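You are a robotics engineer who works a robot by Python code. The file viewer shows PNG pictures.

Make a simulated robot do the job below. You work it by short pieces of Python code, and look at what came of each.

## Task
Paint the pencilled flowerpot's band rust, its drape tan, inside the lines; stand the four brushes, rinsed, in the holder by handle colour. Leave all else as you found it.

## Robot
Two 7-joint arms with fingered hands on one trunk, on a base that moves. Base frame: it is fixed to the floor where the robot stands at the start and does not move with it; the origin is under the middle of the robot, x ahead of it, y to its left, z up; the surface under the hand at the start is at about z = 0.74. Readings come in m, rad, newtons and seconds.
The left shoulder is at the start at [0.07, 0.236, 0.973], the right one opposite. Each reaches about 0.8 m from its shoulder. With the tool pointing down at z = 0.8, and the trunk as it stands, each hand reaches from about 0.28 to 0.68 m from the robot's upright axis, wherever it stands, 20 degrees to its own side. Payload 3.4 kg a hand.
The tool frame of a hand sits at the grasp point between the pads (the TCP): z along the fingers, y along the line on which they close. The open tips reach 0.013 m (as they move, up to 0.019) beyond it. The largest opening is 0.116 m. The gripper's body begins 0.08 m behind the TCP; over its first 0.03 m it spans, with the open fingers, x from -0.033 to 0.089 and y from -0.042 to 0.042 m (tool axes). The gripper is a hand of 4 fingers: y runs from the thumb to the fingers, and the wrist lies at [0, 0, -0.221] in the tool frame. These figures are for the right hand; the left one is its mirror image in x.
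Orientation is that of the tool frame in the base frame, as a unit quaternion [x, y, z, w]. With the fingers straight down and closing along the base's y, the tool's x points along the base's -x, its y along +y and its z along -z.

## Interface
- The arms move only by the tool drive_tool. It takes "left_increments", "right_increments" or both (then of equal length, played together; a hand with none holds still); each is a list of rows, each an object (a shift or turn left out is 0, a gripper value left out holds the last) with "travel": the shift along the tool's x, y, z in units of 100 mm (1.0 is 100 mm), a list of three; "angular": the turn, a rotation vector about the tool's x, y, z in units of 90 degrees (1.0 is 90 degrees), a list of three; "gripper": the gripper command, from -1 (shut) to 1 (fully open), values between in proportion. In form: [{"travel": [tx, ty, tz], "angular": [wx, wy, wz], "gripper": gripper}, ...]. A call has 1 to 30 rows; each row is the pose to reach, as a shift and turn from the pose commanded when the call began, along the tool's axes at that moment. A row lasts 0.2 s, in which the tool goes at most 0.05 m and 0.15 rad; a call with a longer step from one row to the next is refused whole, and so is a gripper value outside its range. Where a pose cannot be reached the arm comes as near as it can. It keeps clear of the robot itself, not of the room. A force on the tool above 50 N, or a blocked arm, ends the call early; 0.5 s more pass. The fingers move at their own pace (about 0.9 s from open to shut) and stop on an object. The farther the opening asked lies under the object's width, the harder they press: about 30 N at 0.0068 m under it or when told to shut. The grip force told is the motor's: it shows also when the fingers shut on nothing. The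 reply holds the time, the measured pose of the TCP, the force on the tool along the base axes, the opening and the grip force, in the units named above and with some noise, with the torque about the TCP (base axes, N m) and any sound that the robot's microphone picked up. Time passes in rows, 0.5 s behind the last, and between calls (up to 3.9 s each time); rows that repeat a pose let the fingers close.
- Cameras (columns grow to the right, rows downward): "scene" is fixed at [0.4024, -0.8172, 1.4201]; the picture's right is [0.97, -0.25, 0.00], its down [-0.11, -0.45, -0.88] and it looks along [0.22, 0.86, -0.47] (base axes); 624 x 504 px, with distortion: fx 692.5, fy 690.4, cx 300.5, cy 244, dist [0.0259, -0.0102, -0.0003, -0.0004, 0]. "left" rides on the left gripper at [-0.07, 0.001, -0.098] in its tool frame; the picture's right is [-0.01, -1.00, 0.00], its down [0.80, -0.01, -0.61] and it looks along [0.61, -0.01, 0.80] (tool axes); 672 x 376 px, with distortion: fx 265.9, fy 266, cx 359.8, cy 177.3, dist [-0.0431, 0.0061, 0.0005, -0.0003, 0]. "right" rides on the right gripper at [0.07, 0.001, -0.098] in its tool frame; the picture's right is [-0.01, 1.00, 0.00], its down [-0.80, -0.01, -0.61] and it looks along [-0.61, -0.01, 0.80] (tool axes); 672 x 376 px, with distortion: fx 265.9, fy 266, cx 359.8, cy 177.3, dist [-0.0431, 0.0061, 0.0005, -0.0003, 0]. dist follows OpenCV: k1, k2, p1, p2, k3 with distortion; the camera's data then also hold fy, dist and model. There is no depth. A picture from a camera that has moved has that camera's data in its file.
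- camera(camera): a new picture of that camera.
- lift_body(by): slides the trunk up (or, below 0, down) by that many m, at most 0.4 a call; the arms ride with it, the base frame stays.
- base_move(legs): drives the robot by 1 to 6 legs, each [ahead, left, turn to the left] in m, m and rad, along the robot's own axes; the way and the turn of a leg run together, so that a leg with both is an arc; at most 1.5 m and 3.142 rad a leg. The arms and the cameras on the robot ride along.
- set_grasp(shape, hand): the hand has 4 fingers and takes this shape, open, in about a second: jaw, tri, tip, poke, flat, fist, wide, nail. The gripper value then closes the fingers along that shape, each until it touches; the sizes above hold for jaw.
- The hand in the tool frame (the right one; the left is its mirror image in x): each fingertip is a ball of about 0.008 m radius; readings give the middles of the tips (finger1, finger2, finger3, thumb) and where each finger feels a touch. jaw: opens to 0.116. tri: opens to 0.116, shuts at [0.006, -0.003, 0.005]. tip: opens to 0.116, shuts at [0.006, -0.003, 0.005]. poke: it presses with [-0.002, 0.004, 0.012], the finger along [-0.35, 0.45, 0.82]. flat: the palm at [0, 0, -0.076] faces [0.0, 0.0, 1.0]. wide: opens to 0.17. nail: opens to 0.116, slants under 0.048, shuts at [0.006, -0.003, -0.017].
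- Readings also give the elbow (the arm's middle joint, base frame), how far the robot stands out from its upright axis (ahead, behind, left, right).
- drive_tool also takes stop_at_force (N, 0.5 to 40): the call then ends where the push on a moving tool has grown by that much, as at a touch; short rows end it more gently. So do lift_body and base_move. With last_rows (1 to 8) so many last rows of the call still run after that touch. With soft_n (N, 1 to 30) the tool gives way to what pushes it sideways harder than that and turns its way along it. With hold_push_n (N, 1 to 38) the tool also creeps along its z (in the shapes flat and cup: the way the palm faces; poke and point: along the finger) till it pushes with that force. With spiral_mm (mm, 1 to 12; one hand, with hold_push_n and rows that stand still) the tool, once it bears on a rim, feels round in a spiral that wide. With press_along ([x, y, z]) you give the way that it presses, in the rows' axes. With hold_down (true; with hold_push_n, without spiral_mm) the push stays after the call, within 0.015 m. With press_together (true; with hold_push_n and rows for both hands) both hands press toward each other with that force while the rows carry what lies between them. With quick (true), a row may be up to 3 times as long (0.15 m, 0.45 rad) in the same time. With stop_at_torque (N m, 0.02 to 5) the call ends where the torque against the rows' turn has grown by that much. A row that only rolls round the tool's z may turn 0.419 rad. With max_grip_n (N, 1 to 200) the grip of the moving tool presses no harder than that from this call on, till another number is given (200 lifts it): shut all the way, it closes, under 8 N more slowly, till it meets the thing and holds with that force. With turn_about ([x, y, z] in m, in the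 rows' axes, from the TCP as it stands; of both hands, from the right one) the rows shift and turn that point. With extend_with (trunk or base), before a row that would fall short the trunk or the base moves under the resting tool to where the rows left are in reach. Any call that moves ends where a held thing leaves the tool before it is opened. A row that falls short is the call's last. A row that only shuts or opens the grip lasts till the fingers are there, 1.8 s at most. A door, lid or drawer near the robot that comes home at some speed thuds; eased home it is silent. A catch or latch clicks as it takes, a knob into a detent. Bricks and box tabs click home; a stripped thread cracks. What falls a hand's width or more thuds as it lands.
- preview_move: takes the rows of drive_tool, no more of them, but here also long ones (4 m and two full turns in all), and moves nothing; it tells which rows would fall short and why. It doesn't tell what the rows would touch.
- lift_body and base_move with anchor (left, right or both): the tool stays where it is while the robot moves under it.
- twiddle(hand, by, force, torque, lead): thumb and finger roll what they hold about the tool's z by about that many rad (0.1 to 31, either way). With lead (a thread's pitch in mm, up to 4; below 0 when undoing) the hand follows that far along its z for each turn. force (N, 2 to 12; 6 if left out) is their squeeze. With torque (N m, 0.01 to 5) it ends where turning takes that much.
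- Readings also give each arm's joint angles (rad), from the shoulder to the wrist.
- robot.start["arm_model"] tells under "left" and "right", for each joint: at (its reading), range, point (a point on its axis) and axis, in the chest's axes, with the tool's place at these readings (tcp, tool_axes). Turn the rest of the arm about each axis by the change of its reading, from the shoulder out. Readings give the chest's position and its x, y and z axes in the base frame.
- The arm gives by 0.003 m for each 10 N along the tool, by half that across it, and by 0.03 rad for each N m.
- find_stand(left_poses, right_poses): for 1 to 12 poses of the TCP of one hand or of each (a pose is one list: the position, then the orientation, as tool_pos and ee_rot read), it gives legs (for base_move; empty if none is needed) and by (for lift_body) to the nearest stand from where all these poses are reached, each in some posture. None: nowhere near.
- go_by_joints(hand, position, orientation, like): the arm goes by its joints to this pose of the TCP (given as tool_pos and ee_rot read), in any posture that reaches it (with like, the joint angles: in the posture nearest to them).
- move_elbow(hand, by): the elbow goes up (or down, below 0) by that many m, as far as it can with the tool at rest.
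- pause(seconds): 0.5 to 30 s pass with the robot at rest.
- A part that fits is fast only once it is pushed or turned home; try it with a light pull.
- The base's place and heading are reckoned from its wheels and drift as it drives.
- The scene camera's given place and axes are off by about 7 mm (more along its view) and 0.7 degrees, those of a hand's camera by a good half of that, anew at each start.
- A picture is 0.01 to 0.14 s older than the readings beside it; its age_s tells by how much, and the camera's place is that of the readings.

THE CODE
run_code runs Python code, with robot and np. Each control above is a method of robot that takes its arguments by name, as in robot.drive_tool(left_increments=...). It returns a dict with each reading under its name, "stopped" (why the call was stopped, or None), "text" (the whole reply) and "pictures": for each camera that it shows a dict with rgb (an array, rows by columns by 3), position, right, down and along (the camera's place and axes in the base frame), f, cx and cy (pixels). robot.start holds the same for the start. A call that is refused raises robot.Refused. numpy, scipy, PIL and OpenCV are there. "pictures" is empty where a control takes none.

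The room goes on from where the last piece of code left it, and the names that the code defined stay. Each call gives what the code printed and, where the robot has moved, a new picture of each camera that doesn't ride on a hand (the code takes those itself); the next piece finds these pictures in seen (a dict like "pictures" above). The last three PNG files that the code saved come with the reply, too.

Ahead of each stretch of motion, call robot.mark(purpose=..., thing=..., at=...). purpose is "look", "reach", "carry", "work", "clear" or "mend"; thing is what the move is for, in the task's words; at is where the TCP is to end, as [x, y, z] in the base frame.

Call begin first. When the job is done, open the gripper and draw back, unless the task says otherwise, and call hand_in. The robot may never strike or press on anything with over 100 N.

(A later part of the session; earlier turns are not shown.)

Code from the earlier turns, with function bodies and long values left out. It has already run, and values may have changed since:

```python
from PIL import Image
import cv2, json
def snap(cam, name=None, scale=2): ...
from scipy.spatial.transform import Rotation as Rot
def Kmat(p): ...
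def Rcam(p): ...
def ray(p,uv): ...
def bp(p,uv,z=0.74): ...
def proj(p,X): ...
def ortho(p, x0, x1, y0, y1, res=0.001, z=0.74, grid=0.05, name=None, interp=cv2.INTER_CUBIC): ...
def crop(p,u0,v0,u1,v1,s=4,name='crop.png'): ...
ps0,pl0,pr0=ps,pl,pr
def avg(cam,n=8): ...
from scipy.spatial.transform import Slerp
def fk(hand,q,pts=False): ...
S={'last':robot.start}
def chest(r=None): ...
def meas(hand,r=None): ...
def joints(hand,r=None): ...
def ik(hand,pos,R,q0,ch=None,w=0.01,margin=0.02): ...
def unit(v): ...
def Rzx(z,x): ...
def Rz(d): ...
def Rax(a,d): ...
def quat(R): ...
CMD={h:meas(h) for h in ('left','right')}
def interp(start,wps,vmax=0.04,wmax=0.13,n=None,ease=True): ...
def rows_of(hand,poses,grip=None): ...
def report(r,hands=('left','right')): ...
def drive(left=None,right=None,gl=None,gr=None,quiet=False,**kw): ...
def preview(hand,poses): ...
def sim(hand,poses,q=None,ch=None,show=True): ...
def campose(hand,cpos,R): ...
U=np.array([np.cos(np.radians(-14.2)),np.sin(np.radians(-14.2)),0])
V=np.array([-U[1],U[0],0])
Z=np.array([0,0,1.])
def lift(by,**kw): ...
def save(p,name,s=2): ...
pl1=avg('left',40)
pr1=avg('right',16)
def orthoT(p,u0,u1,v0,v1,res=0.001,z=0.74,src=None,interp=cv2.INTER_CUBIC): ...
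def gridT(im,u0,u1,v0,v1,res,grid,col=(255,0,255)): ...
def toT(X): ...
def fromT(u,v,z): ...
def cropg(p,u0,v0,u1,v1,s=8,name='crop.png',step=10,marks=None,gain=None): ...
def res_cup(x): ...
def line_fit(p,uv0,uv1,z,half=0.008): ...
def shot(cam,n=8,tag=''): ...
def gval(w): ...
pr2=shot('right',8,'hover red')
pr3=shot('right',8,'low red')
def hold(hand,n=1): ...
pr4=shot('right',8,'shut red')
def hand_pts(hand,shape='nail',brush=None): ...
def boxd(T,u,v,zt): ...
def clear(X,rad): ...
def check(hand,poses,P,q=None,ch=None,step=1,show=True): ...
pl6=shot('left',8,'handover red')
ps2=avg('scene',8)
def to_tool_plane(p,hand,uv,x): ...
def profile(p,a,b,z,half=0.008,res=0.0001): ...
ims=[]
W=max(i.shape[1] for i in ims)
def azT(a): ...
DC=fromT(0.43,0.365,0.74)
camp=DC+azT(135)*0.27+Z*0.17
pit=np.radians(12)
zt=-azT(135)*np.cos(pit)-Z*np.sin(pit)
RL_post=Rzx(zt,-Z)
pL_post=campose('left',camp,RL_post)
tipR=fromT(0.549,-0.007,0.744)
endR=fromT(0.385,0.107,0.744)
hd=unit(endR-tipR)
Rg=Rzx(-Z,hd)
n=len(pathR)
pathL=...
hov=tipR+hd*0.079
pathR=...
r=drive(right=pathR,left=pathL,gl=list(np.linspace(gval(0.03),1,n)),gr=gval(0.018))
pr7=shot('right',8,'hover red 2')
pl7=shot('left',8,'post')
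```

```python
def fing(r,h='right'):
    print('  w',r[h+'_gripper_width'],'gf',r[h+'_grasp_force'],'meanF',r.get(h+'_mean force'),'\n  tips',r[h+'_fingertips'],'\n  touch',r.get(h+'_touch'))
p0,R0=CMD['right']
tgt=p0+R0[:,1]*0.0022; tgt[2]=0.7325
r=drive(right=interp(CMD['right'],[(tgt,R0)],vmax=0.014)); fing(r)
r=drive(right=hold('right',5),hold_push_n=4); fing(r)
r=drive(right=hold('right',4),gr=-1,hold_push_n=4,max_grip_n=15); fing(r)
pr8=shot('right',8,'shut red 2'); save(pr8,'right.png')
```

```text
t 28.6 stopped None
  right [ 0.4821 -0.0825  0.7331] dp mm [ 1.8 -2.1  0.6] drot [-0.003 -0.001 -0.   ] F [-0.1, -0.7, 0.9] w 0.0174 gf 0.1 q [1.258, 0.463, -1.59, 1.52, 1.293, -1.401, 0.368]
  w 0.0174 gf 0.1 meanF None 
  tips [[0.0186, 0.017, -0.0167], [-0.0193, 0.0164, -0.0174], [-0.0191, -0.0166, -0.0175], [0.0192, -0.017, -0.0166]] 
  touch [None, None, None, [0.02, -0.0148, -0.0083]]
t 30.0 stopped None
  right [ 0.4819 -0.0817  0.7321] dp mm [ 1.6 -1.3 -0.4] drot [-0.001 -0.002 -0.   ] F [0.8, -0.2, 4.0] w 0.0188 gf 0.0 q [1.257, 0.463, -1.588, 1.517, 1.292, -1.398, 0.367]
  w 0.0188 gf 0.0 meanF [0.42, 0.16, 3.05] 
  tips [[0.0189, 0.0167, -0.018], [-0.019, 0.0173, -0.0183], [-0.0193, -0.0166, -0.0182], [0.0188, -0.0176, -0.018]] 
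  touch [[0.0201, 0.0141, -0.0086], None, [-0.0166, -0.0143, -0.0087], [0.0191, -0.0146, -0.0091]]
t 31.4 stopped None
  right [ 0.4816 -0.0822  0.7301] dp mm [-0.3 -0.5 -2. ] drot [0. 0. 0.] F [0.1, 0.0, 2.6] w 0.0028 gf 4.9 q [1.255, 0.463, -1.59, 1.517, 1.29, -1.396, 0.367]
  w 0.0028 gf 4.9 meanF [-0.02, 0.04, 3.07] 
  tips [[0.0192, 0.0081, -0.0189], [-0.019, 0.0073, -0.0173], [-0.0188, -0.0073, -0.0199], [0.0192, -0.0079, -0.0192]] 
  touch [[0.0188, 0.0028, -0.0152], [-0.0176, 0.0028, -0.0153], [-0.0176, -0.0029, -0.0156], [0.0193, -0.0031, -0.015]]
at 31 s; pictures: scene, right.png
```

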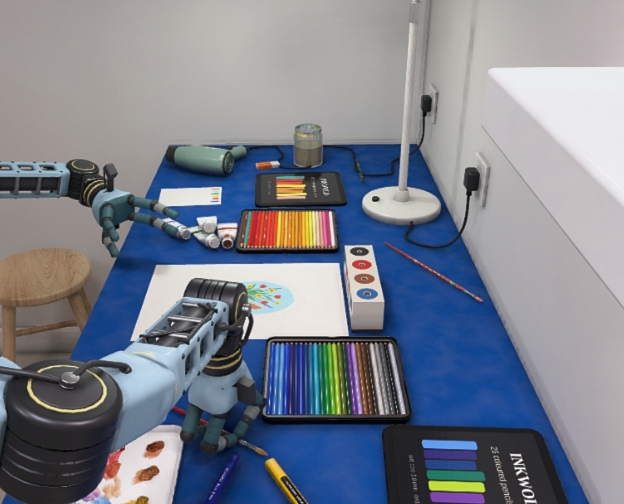

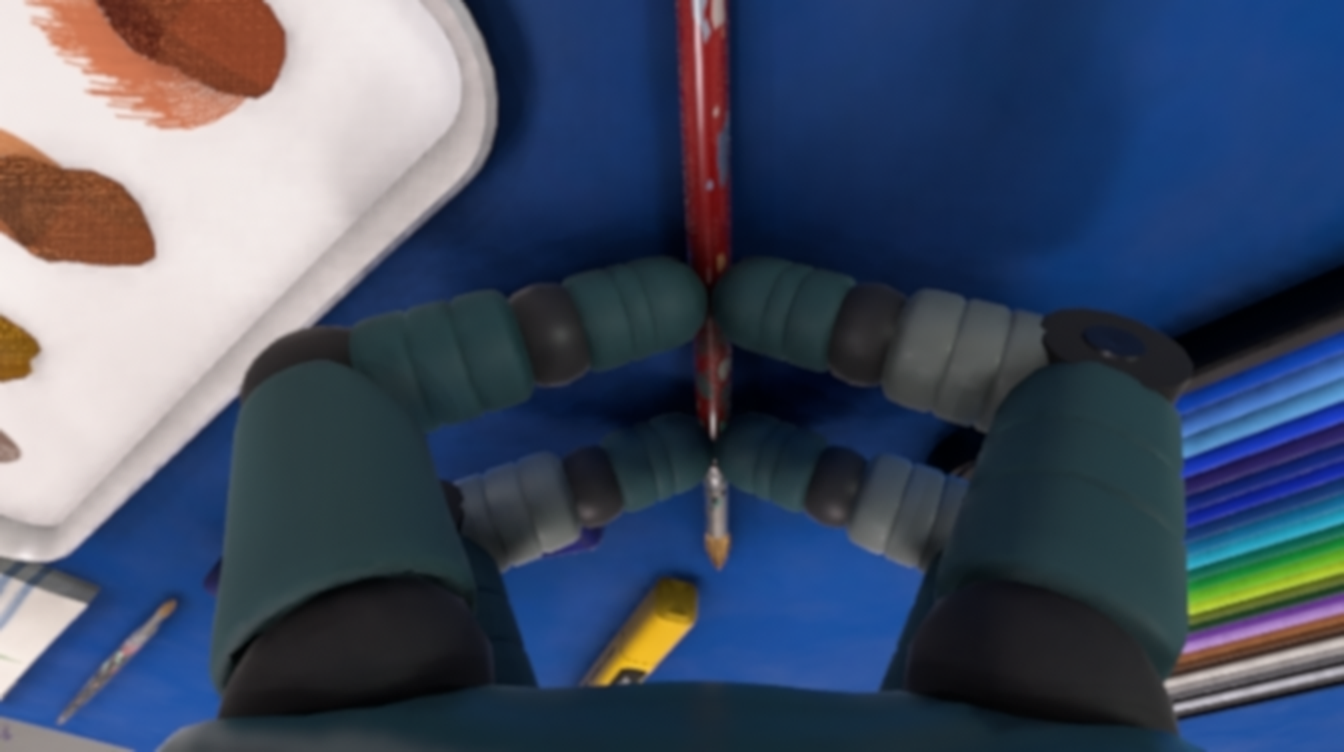

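```python
r=drive(right=hold('right',4),gr=-1,hold_push_n=4); fing(r)
pr9=shot('right',8,'shut red 3'); cropg(pr9,280,90,430,300,5,'c1.png',gain=(0,150),step=0)
```

```text
t 32.6 stopped None
  right [ 0.4818 -0.0822  0.7301] dp mm [0.2 0.  0. ] drot [-0.001 -0.002 -0.   ] F [1.1, -0.3, 4.6] w 0.0028 gf 4.9 q [1.255, 0.463, -1.59, 1.515, 1.288, -1.396, 0.365]
  w 0.0028 gf 4.9 meanF [-0.11, -0.05, 3.66] 
  tips [[0.0192, 0.0081, -0.0189], [-0.019, 0.0073, -0.0173], [-0.0188, -0.0073, -0.0199], [0.0192, -0.0079, -0.0192]] 
  touch [[0.0195, 0.0028, -0.0155], [-0.0178, 0.0025, -0.0137], [-0.0179, -0.0015, -0.0157], [0.0193, -0.003, -0.0163]]
at 33 s; pictures: scene, c1.png
```

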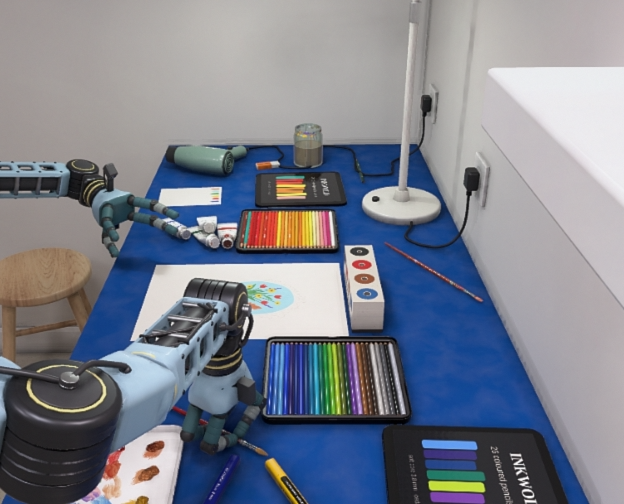

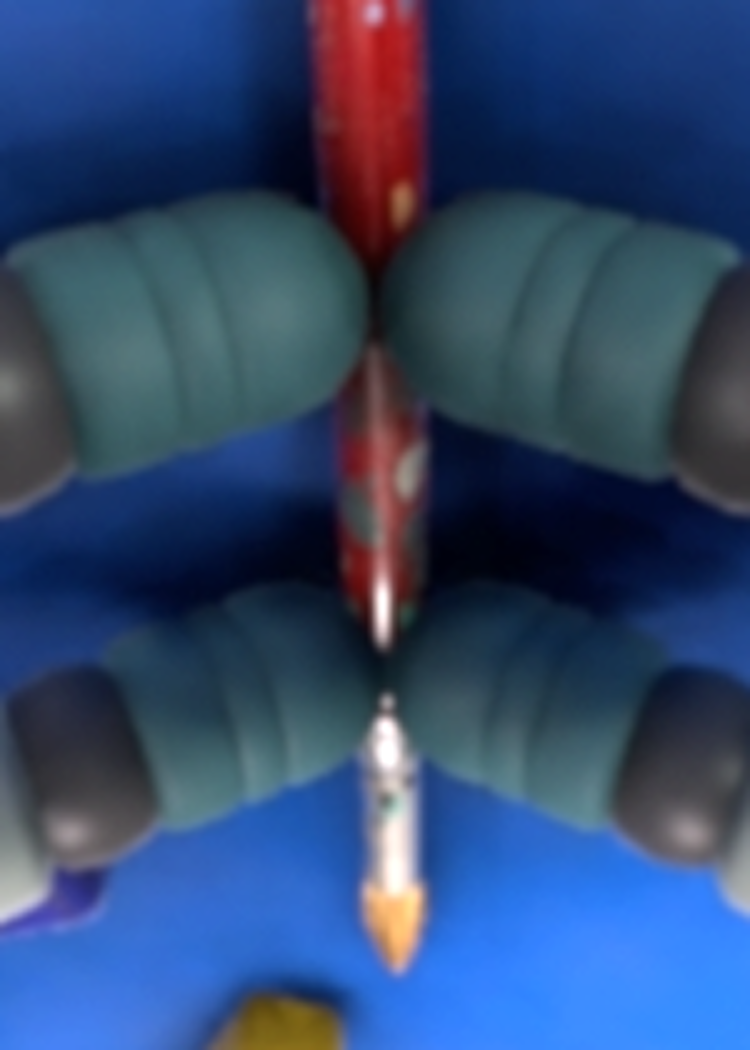

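```python
p0,R0=CMD['right']
r=drive(right=[(p0+Z*0.003,R0),(p0+Z*0.007,R0)]); fing(r)
pa=shot('right',4,'lift a')
r=robot.pause(seconds=1.0); S['last']=r; fing(r)
pb=shot('right',4,'lift b')
Image.fromarray(np.hstack([cropg(p,310,60,400,300,4,'tmp.png',gain=(0,150),step=0) for p in (pr9,pa,pb)])).save('c1.png')
```

```text
t 33.8 stopped stopped in row 2 (right hand): the held thing left the tool; the commanded pose is now the measured one
  right [ 0.4814 -0.0821  0.735 ] dp mm [-0.4  0.1 -2.1] drot [0.001 0.002 0.   ] F [0.4, 0.3, 0.5] w 0.0002 gf 11.1 q [1.262, 0.466, -1.583, 1.525, 1.295, -1.408, 0.368]
  w 0.0002 gf 11.1 meanF None 
  tips [[0.0191, 0.0076, -0.019], [-0.0187, 0.0073, -0.0177], [-0.0188, -0.0073, -0.0199], [0.0186, -0.0063, -0.0189]] 
  touch [[0.0162, 0.0032, -0.012], [-0.018, 0.0029, -0.0104], [-0.0162, -0.0026, -0.0099], [0.0218, -0.0035, -0.0119]]
  w 0.0002 gf 14.9 meanF [0.09, -0.04, -0.07] 
  tips [[0.0191, 0.0076, -0.019], [-0.0187, 0.0073, -0.0177], [-0.0184, -0.0059, -0.0194], [0.0186, -0.0063, -0.0189]] 
  touch [[0.0145, 0.0021, -0.0113], [-0.018, 0.0026, -0.0103], [-0.0149, -0.004, -0.0109], [0.0155, -0.0031, -0.0114]]
at 35 s; pictures: scene, tmp.png, c1.png
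```

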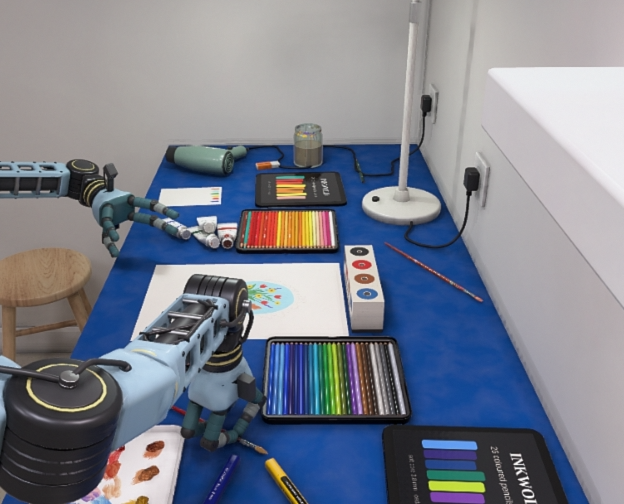

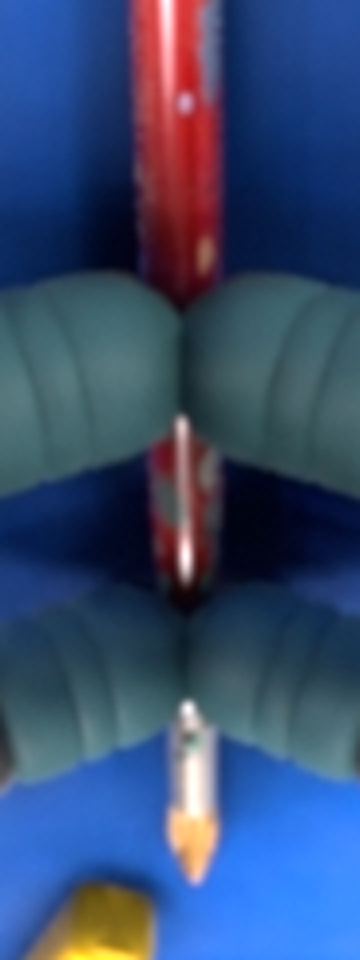

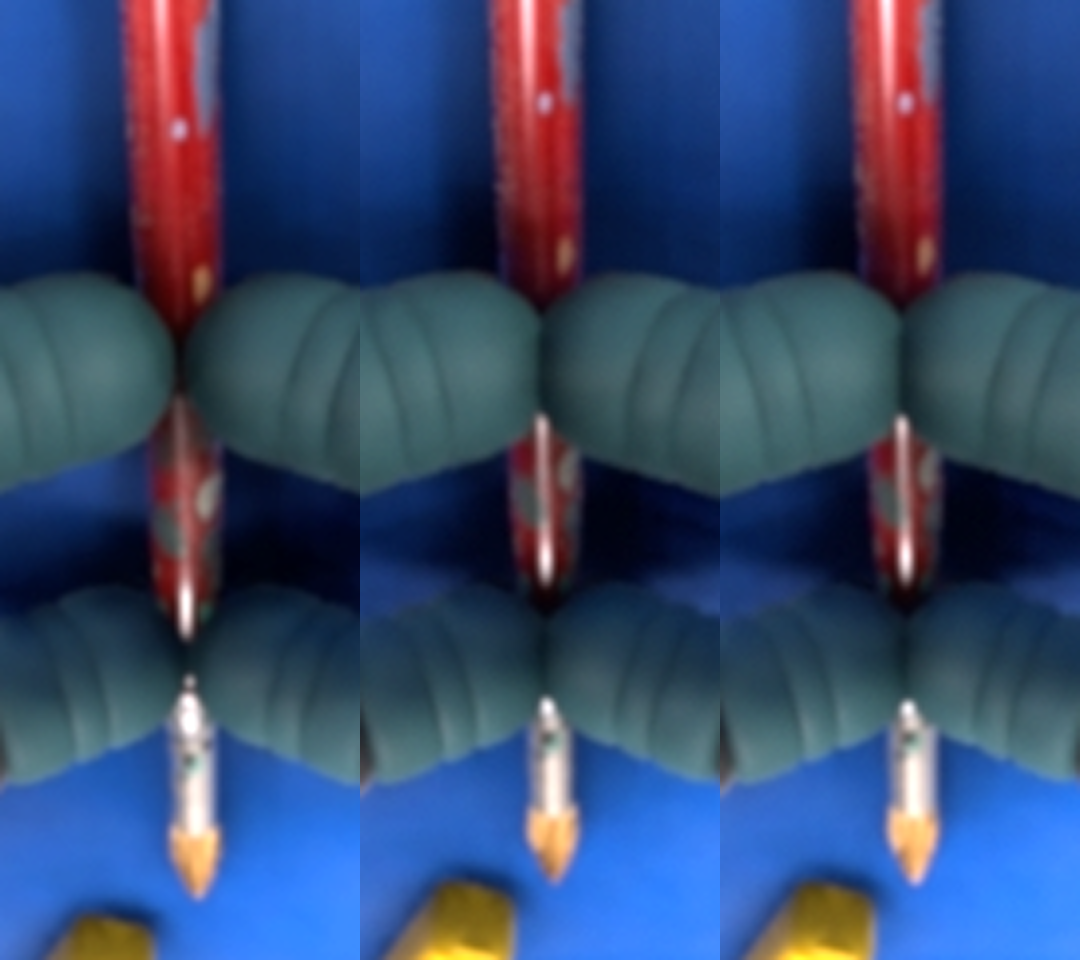

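```python
def shift(p,q,box):
    u0,v0,u1,v1=box
    a=p['rgbf'][v0:v1,u0:u1].mean(2).astype(np.float32); b=q['rgbf'][v0:v1,u0:u1].mean(2).astype(np.float32)
    M=np.eye(2,3,dtype=np.float32)
    try: cc,M=cv2.findTransformECC(a,b,M,cv2.MOTION_TRANSLATION,(3,100,1e-6),None,1)
    except Exception as e: return None
    return np.round(M[:,2],2),round(cc,3)
pb=shot('right',16,'lift b')
r=robot.pause(seconds=12); S['last']=r; fing(r)
pc=shot('right',16,'lift c')
for box in ((345,20,366,128),(349,242,368,288),(320,280,356,310)): print(box,shift(pb,pc,box))
Image.fromarray(np.hstack([cropg(p,310,60,400,300,4,'c1.png',gain=(0,150),step=0) for p in (pb,pc)])).save('c1.png')
```

```text
w 0.0002 gf 14.9 meanF [-0.1, -0.04, 0.3] 
  tips [[0.0191, 0.0076, -0.019], [-0.0187, 0.0073, -0.0177], [-0.0184, -0.0059, -0.0194], [0.0186, -0.0063, -0.0189]] 
  touch [[0.0149, 0.0029, -0.0102], [-0.0175, 0.0029, -0.0105], [-0.015, -0.0035, -0.0111], [0.0155, -0.0026, -0.0114]]
(345, 20, 366, 128) (array([ 0.  , -0.02], dtype=float32), 0.999)
(349, 242, 368, 288) (array([ 0.02, -0.03], dtype=float32), 0.999)
(320, 280, 356, 310) (array([0.01, 0.05], dtype=float32), 1.0)
at 47 s; pictures: scene, c1.png
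```

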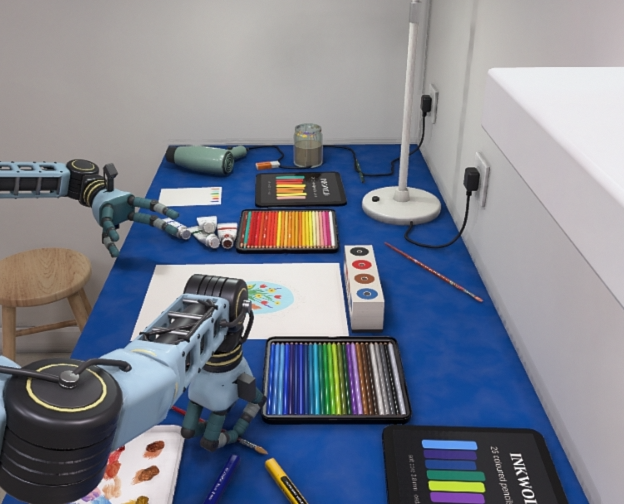

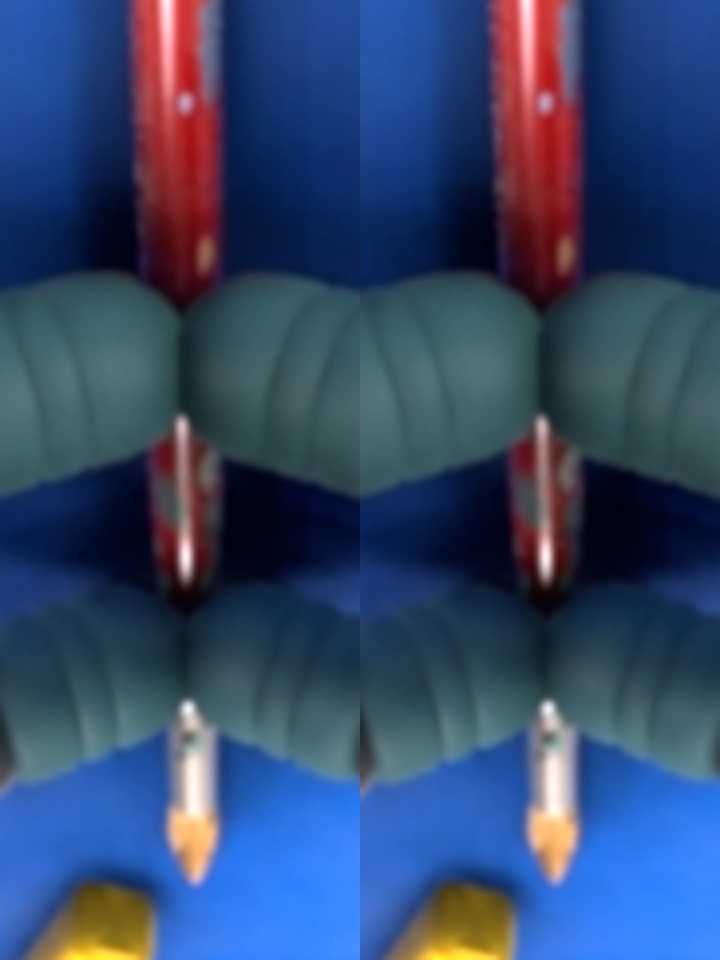

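```python
bx=(0.29,0.47,0.04,0.24); res=0.0005
ims=[gridT(orthoT(p,*bx,res=res,z=0.747),*bx,res,0.02) for p in (pr0,pr1,ps2,pl6,pl1,pl7)]
Image.fromarray(np.vstack([np.hstack(ims[:3]),np.hstack(ims[3:])])).save('c1.png')
cropg(pl7,430,0,560,70,9,'c2.png')
print(toT(CMD['right'][0]),toT(CMD['right'][1].T))
```

```text
[0.4868 0.0385 0.735 ] [[-0.8208  0.5711 -0.0018]
 [ 0.5711  0.8208  0.0008]
 [ 0.002  -0.0004 -1.    ]]
at 47 s; pictures: c1.png, c2.png
```

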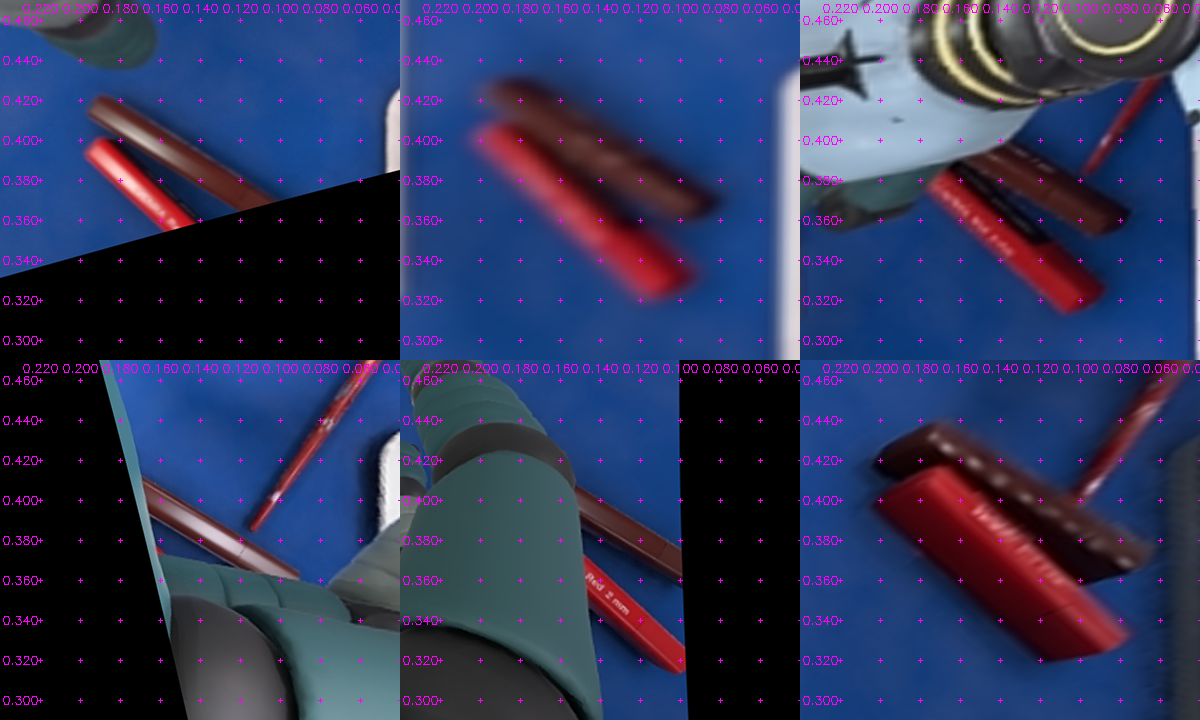

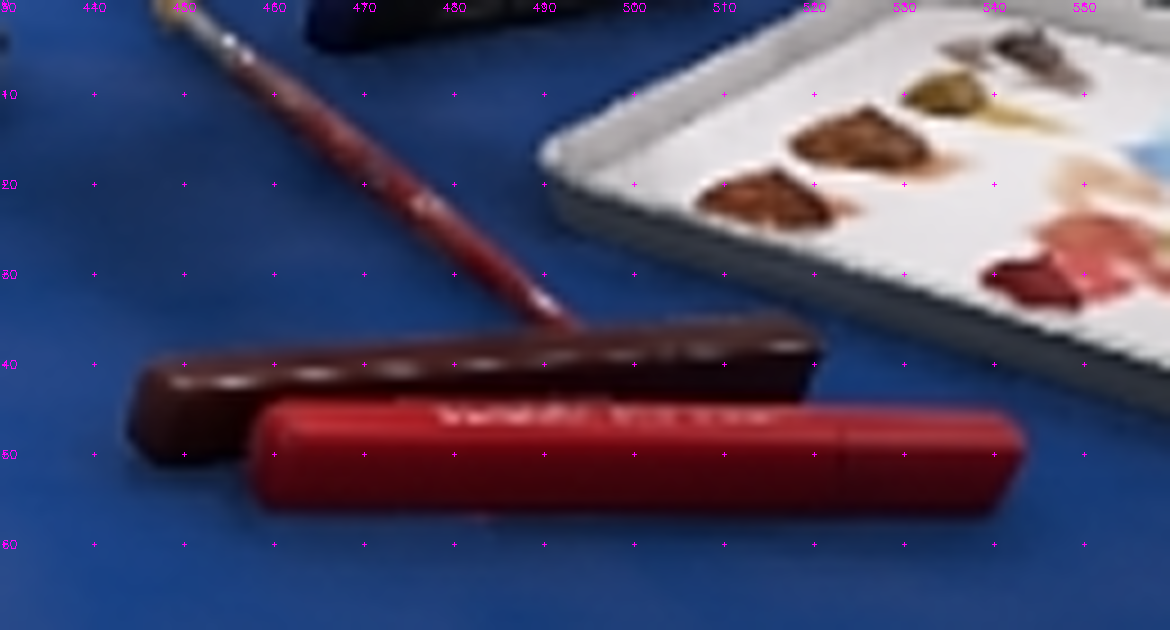

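```python
hd2=unit(-0.86*U+0.51*V); cross=fromT(0.389,0.137,0.74); sl=np.radians(6.2)
hd3=hd2*np.cos(sl)+Z*np.sin(sl)
tip3=cross-hd2*0.155; 
def axis_pt(L): # point on the resting brush's axis
    return tip3+hd2*L*np.cos(sl)+Z*(0.0175-(0.150-L)*np.sin(sl))
R3=Rzx(np.cross(hd3,np.cross(hd3,Z)),hd3); print(toT(R3.T))
tgt=axis_pt(0.079)+R3[:,2]*0.010+Z*0.002
p0,R0=CMD['right']
up=p0.copy(); up[2]=0.756
mid=tgt.copy(); mid[2]=0.758
path=[(p0+Z*0.006,R0),(p0+Z*0.014,R0)]+interp((p0+Z*0.014,R0),[(up,R0),(mid,R3)],vmax=0.02,ease=False)+interp((mid,R3),[(tgt,R3)],vmax=0.007,ease=False)
print(len(path),tgt)
robot.mark(purpose='mend',thing='red brush, rested on the marker for a firmer grip',at=tgt.tolist())
r=drive(right=path); fing(r)
pr10=shot('right',8,'rest'); save(pr10,'right.png'); pl10=shot('left',8,'rest'); cropg(pl10,430,0,560,70,9,'c2.png',step=0)
```

```text
[[-0.8551  0.5071  0.108 ]
 [ 0.5101  0.8601  0.    ]
 [-0.0929  0.0551 -0.9942]]
9 [ 0.4641 -0.0158  0.7419]
t 48.9 stopped None
  right [ 0.465  -0.016   0.7423] dp mm [ 0.9 -0.2  0.4] drot [-0.001  0.001 -0.002] F [0.4, -0.4, 1.0] w 0.0002 gf 14.8 q [1.234, 0.311, -1.527, 1.421, 1.365, -1.428, 0.319]
  w 0.0002 gf 14.8 meanF None 
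  tips [[0.0186, 0.0051, -0.0191], [-0.0187, 0.0073, -0.0177], [-0.0184, -0.0059, -0.0194], [0.0189, -0.0049, -0.0184]] 
  touch [None, [-0.0201, 0.0041, -0.0096], [-0.0188, -0.0018, -0.0111], None]
at 49 s; pictures: scene, right.png, c2.png
```

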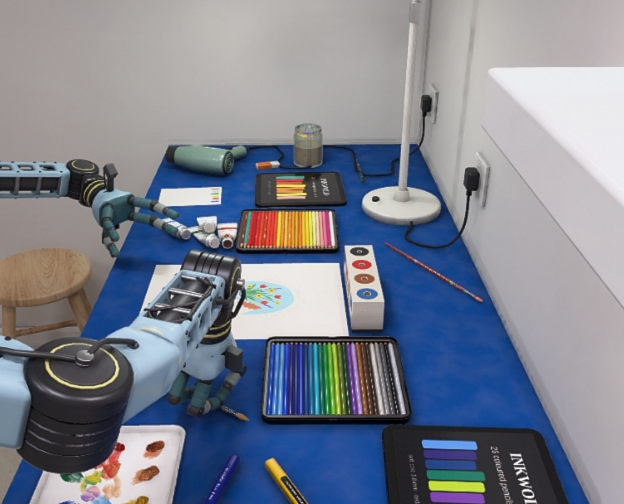

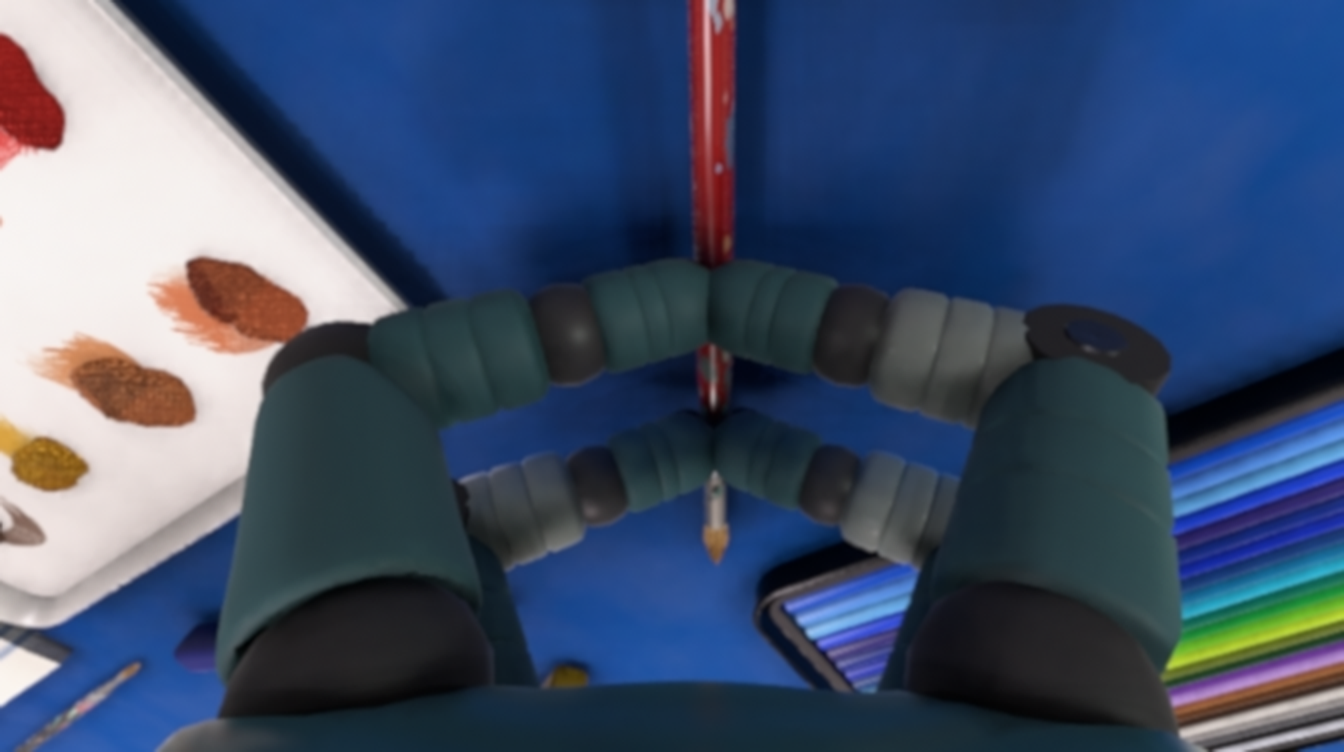

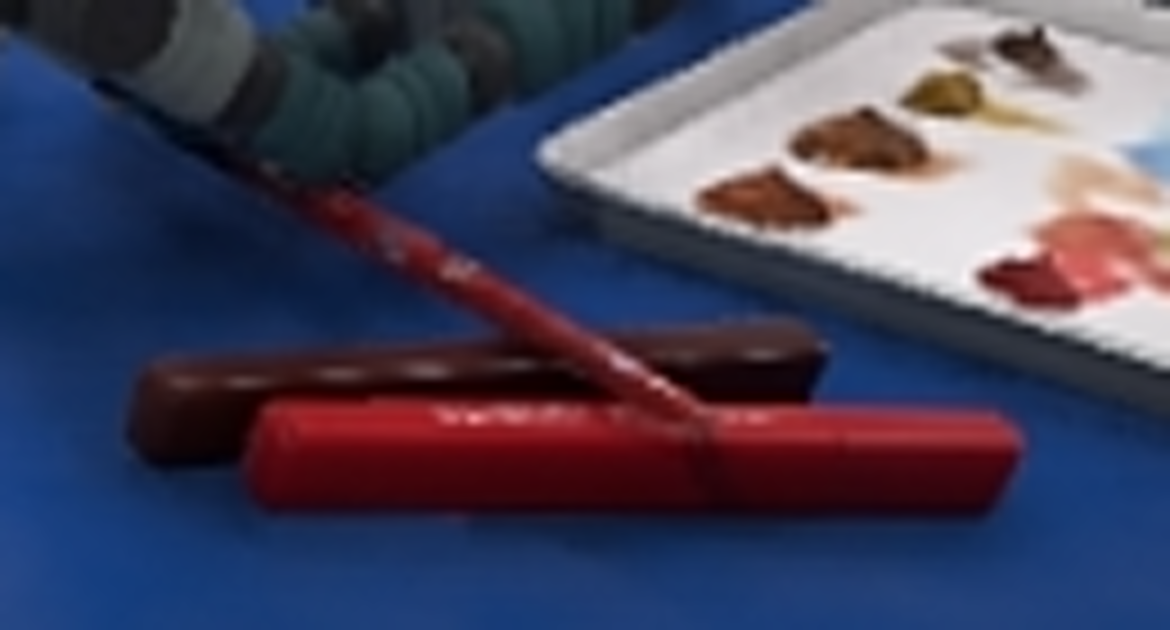

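```python
r=drive(right=hold('right',2),gr=[gval(0.008),gval(0.016)]); fing(r)
pr11=shot('right',8,'rest open'); save(pr11,'right.png'); pl11=shot('left',8,'rest'); cropg(pl11,430,0,560,70,9,'c2.png',step=0)
```

```text
t 50.3 stopped None
  right [ 0.4649 -0.0159  0.7418] dp mm [ 0.8 -0.1 -0.1] drot [-0.001  0.001  0.   ] F [-0.8, 0.7, -0.4] w 0.0151 gf 0.1 q [1.234, 0.311, -1.529, 1.422, 1.363, -1.428, 0.321]
  w 0.0151 gf 0.1 meanF [0.0, -0.09, 0.32] 
  tips [[0.0192, 0.0162, -0.0172], [-0.0194, 0.0152, -0.0172], [-0.0186, -0.0161, -0.0169], [0.0191, -0.0154, -0.0171]] 
  touch None
at 50 s; pictures: scene, right.png, c2.png
```

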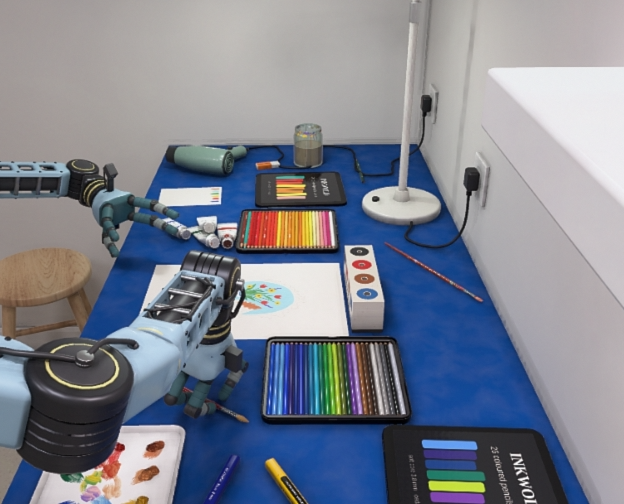

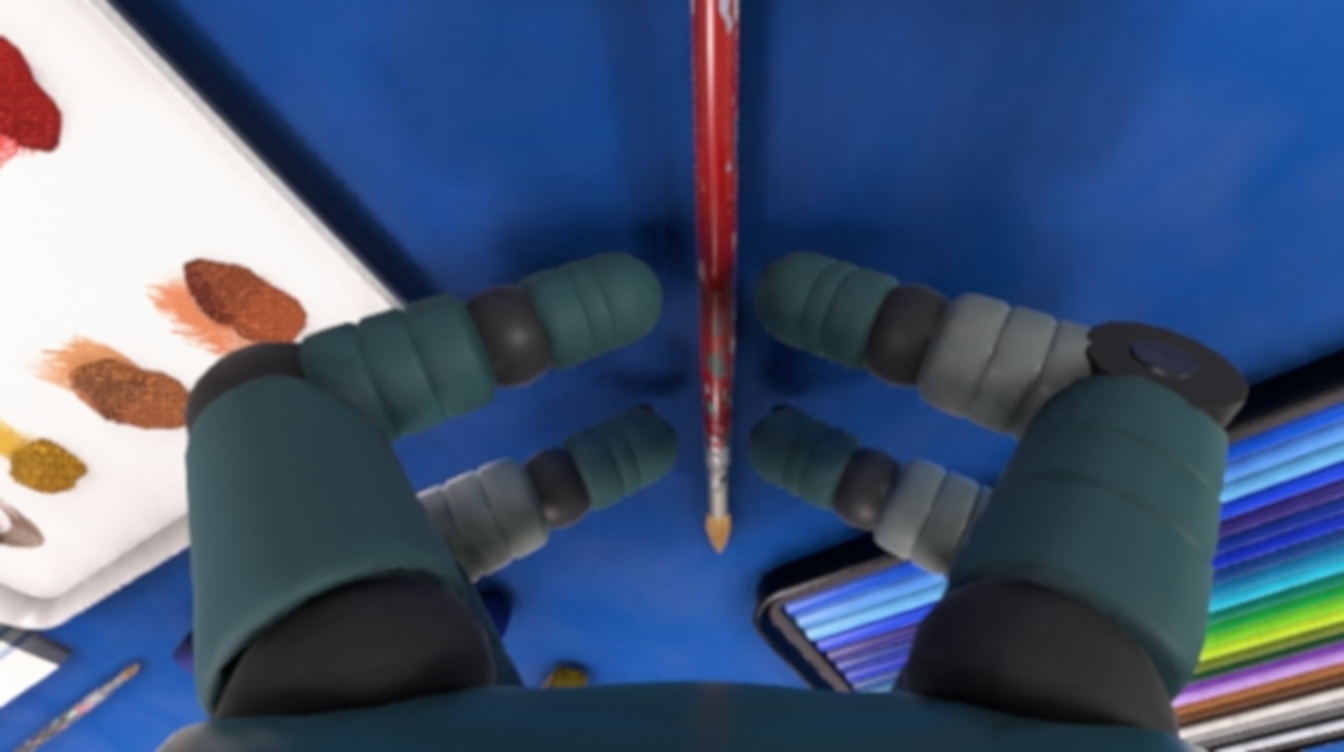

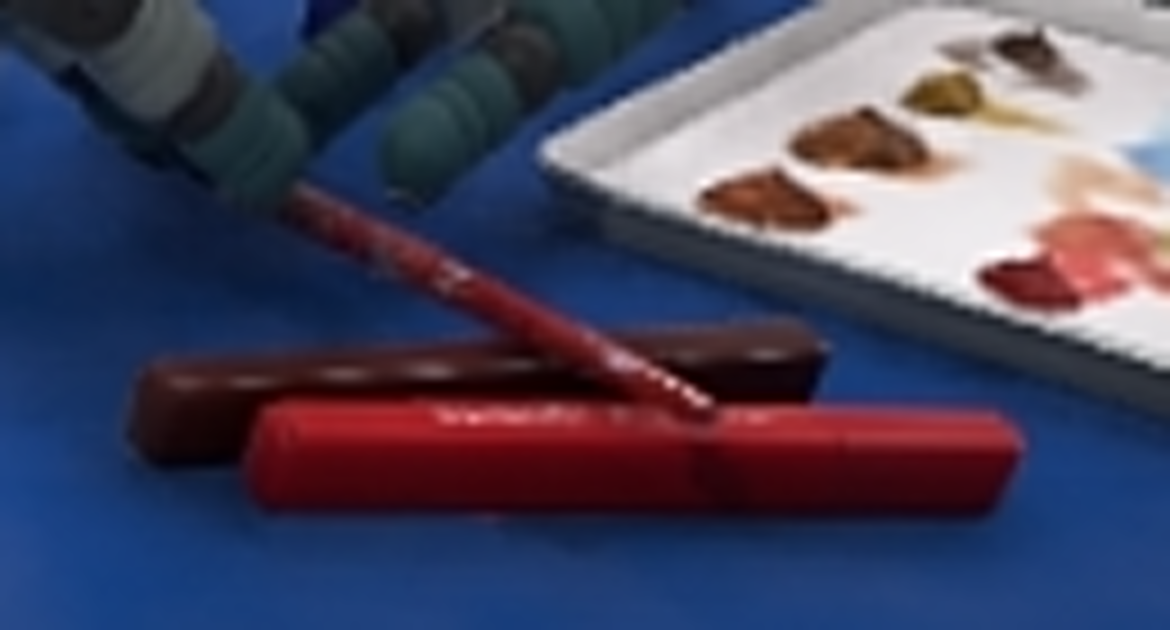

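```python
p0,R0=CMD['right']
tgt=p0+R0@np.array([0.029,0.0013,0.0095])
r=drive(right=interp(CMD['right'],[(p0+R0@np.array([0.02,0.001,0.003]),R0),(tgt,R0)],vmax=0.01,ease=False)); fing(r)
pr12=shot('right',8,'regrip open')
r=drive(right=hold('right',3),gr=-1,max_grip_n=10); fing(r)
pr13=shot('right',8,'regrip shut'); save(pr12,'c1.png'); save(pr13,'right.png'); pl13=shot('left',8,'rest'); cropg(pl13,430,0,560,70,9,'c2.png',step=0)
```

```text
t 51.6 stopped None
  right [0.443  0.0064 0.7367] dp mm [-0.9  0.2  1.1] drot [-0.001  0.001  0.   ] F [-0.1, 0.2, 0.9] w 0.0158 gf 0.1 q [1.232, 0.272, -1.566, 1.457, 1.351, -1.405, 0.403]
  w 0.0158 gf 0.1 meanF None 
  tips [[0.0192, 0.0162, -0.0172], [-0.0194, 0.0155, -0.0166], [-0.0186, -0.0161, -0.0169], [0.0191, -0.0154, -0.0171]] 
  touch None
t 52.9 stopped None
  right [0.443  0.0063 0.7365] dp mm [-0.9  0.1  0.9] drot [-0.001  0.001  0.   ] F [-0.3, -0.4, 0.4] w 0.0042 gf 10.2 q [1.23, 0.272, -1.566, 1.457, 1.353, -1.405, 0.401]
  w 0.0042 gf 10.2 meanF [0.01, 0.07, 0.38] 
  tips [[0.019, 0.0095, -0.0184], [-0.0184, 0.0087, -0.0174], [-0.019, -0.0092, -0.0179], [0.0191, -0.0092, -0.0186]] 
  touch [[0.0188, 0.0026, -0.0178], [-0.0193, 0.0038, -0.0178], [-0.019, -0.0041, -0.0182], [0.0187, -0.0045, -0.0189]]
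at 53 s; pictures: scene, c1.png, right.png, c2.png
```

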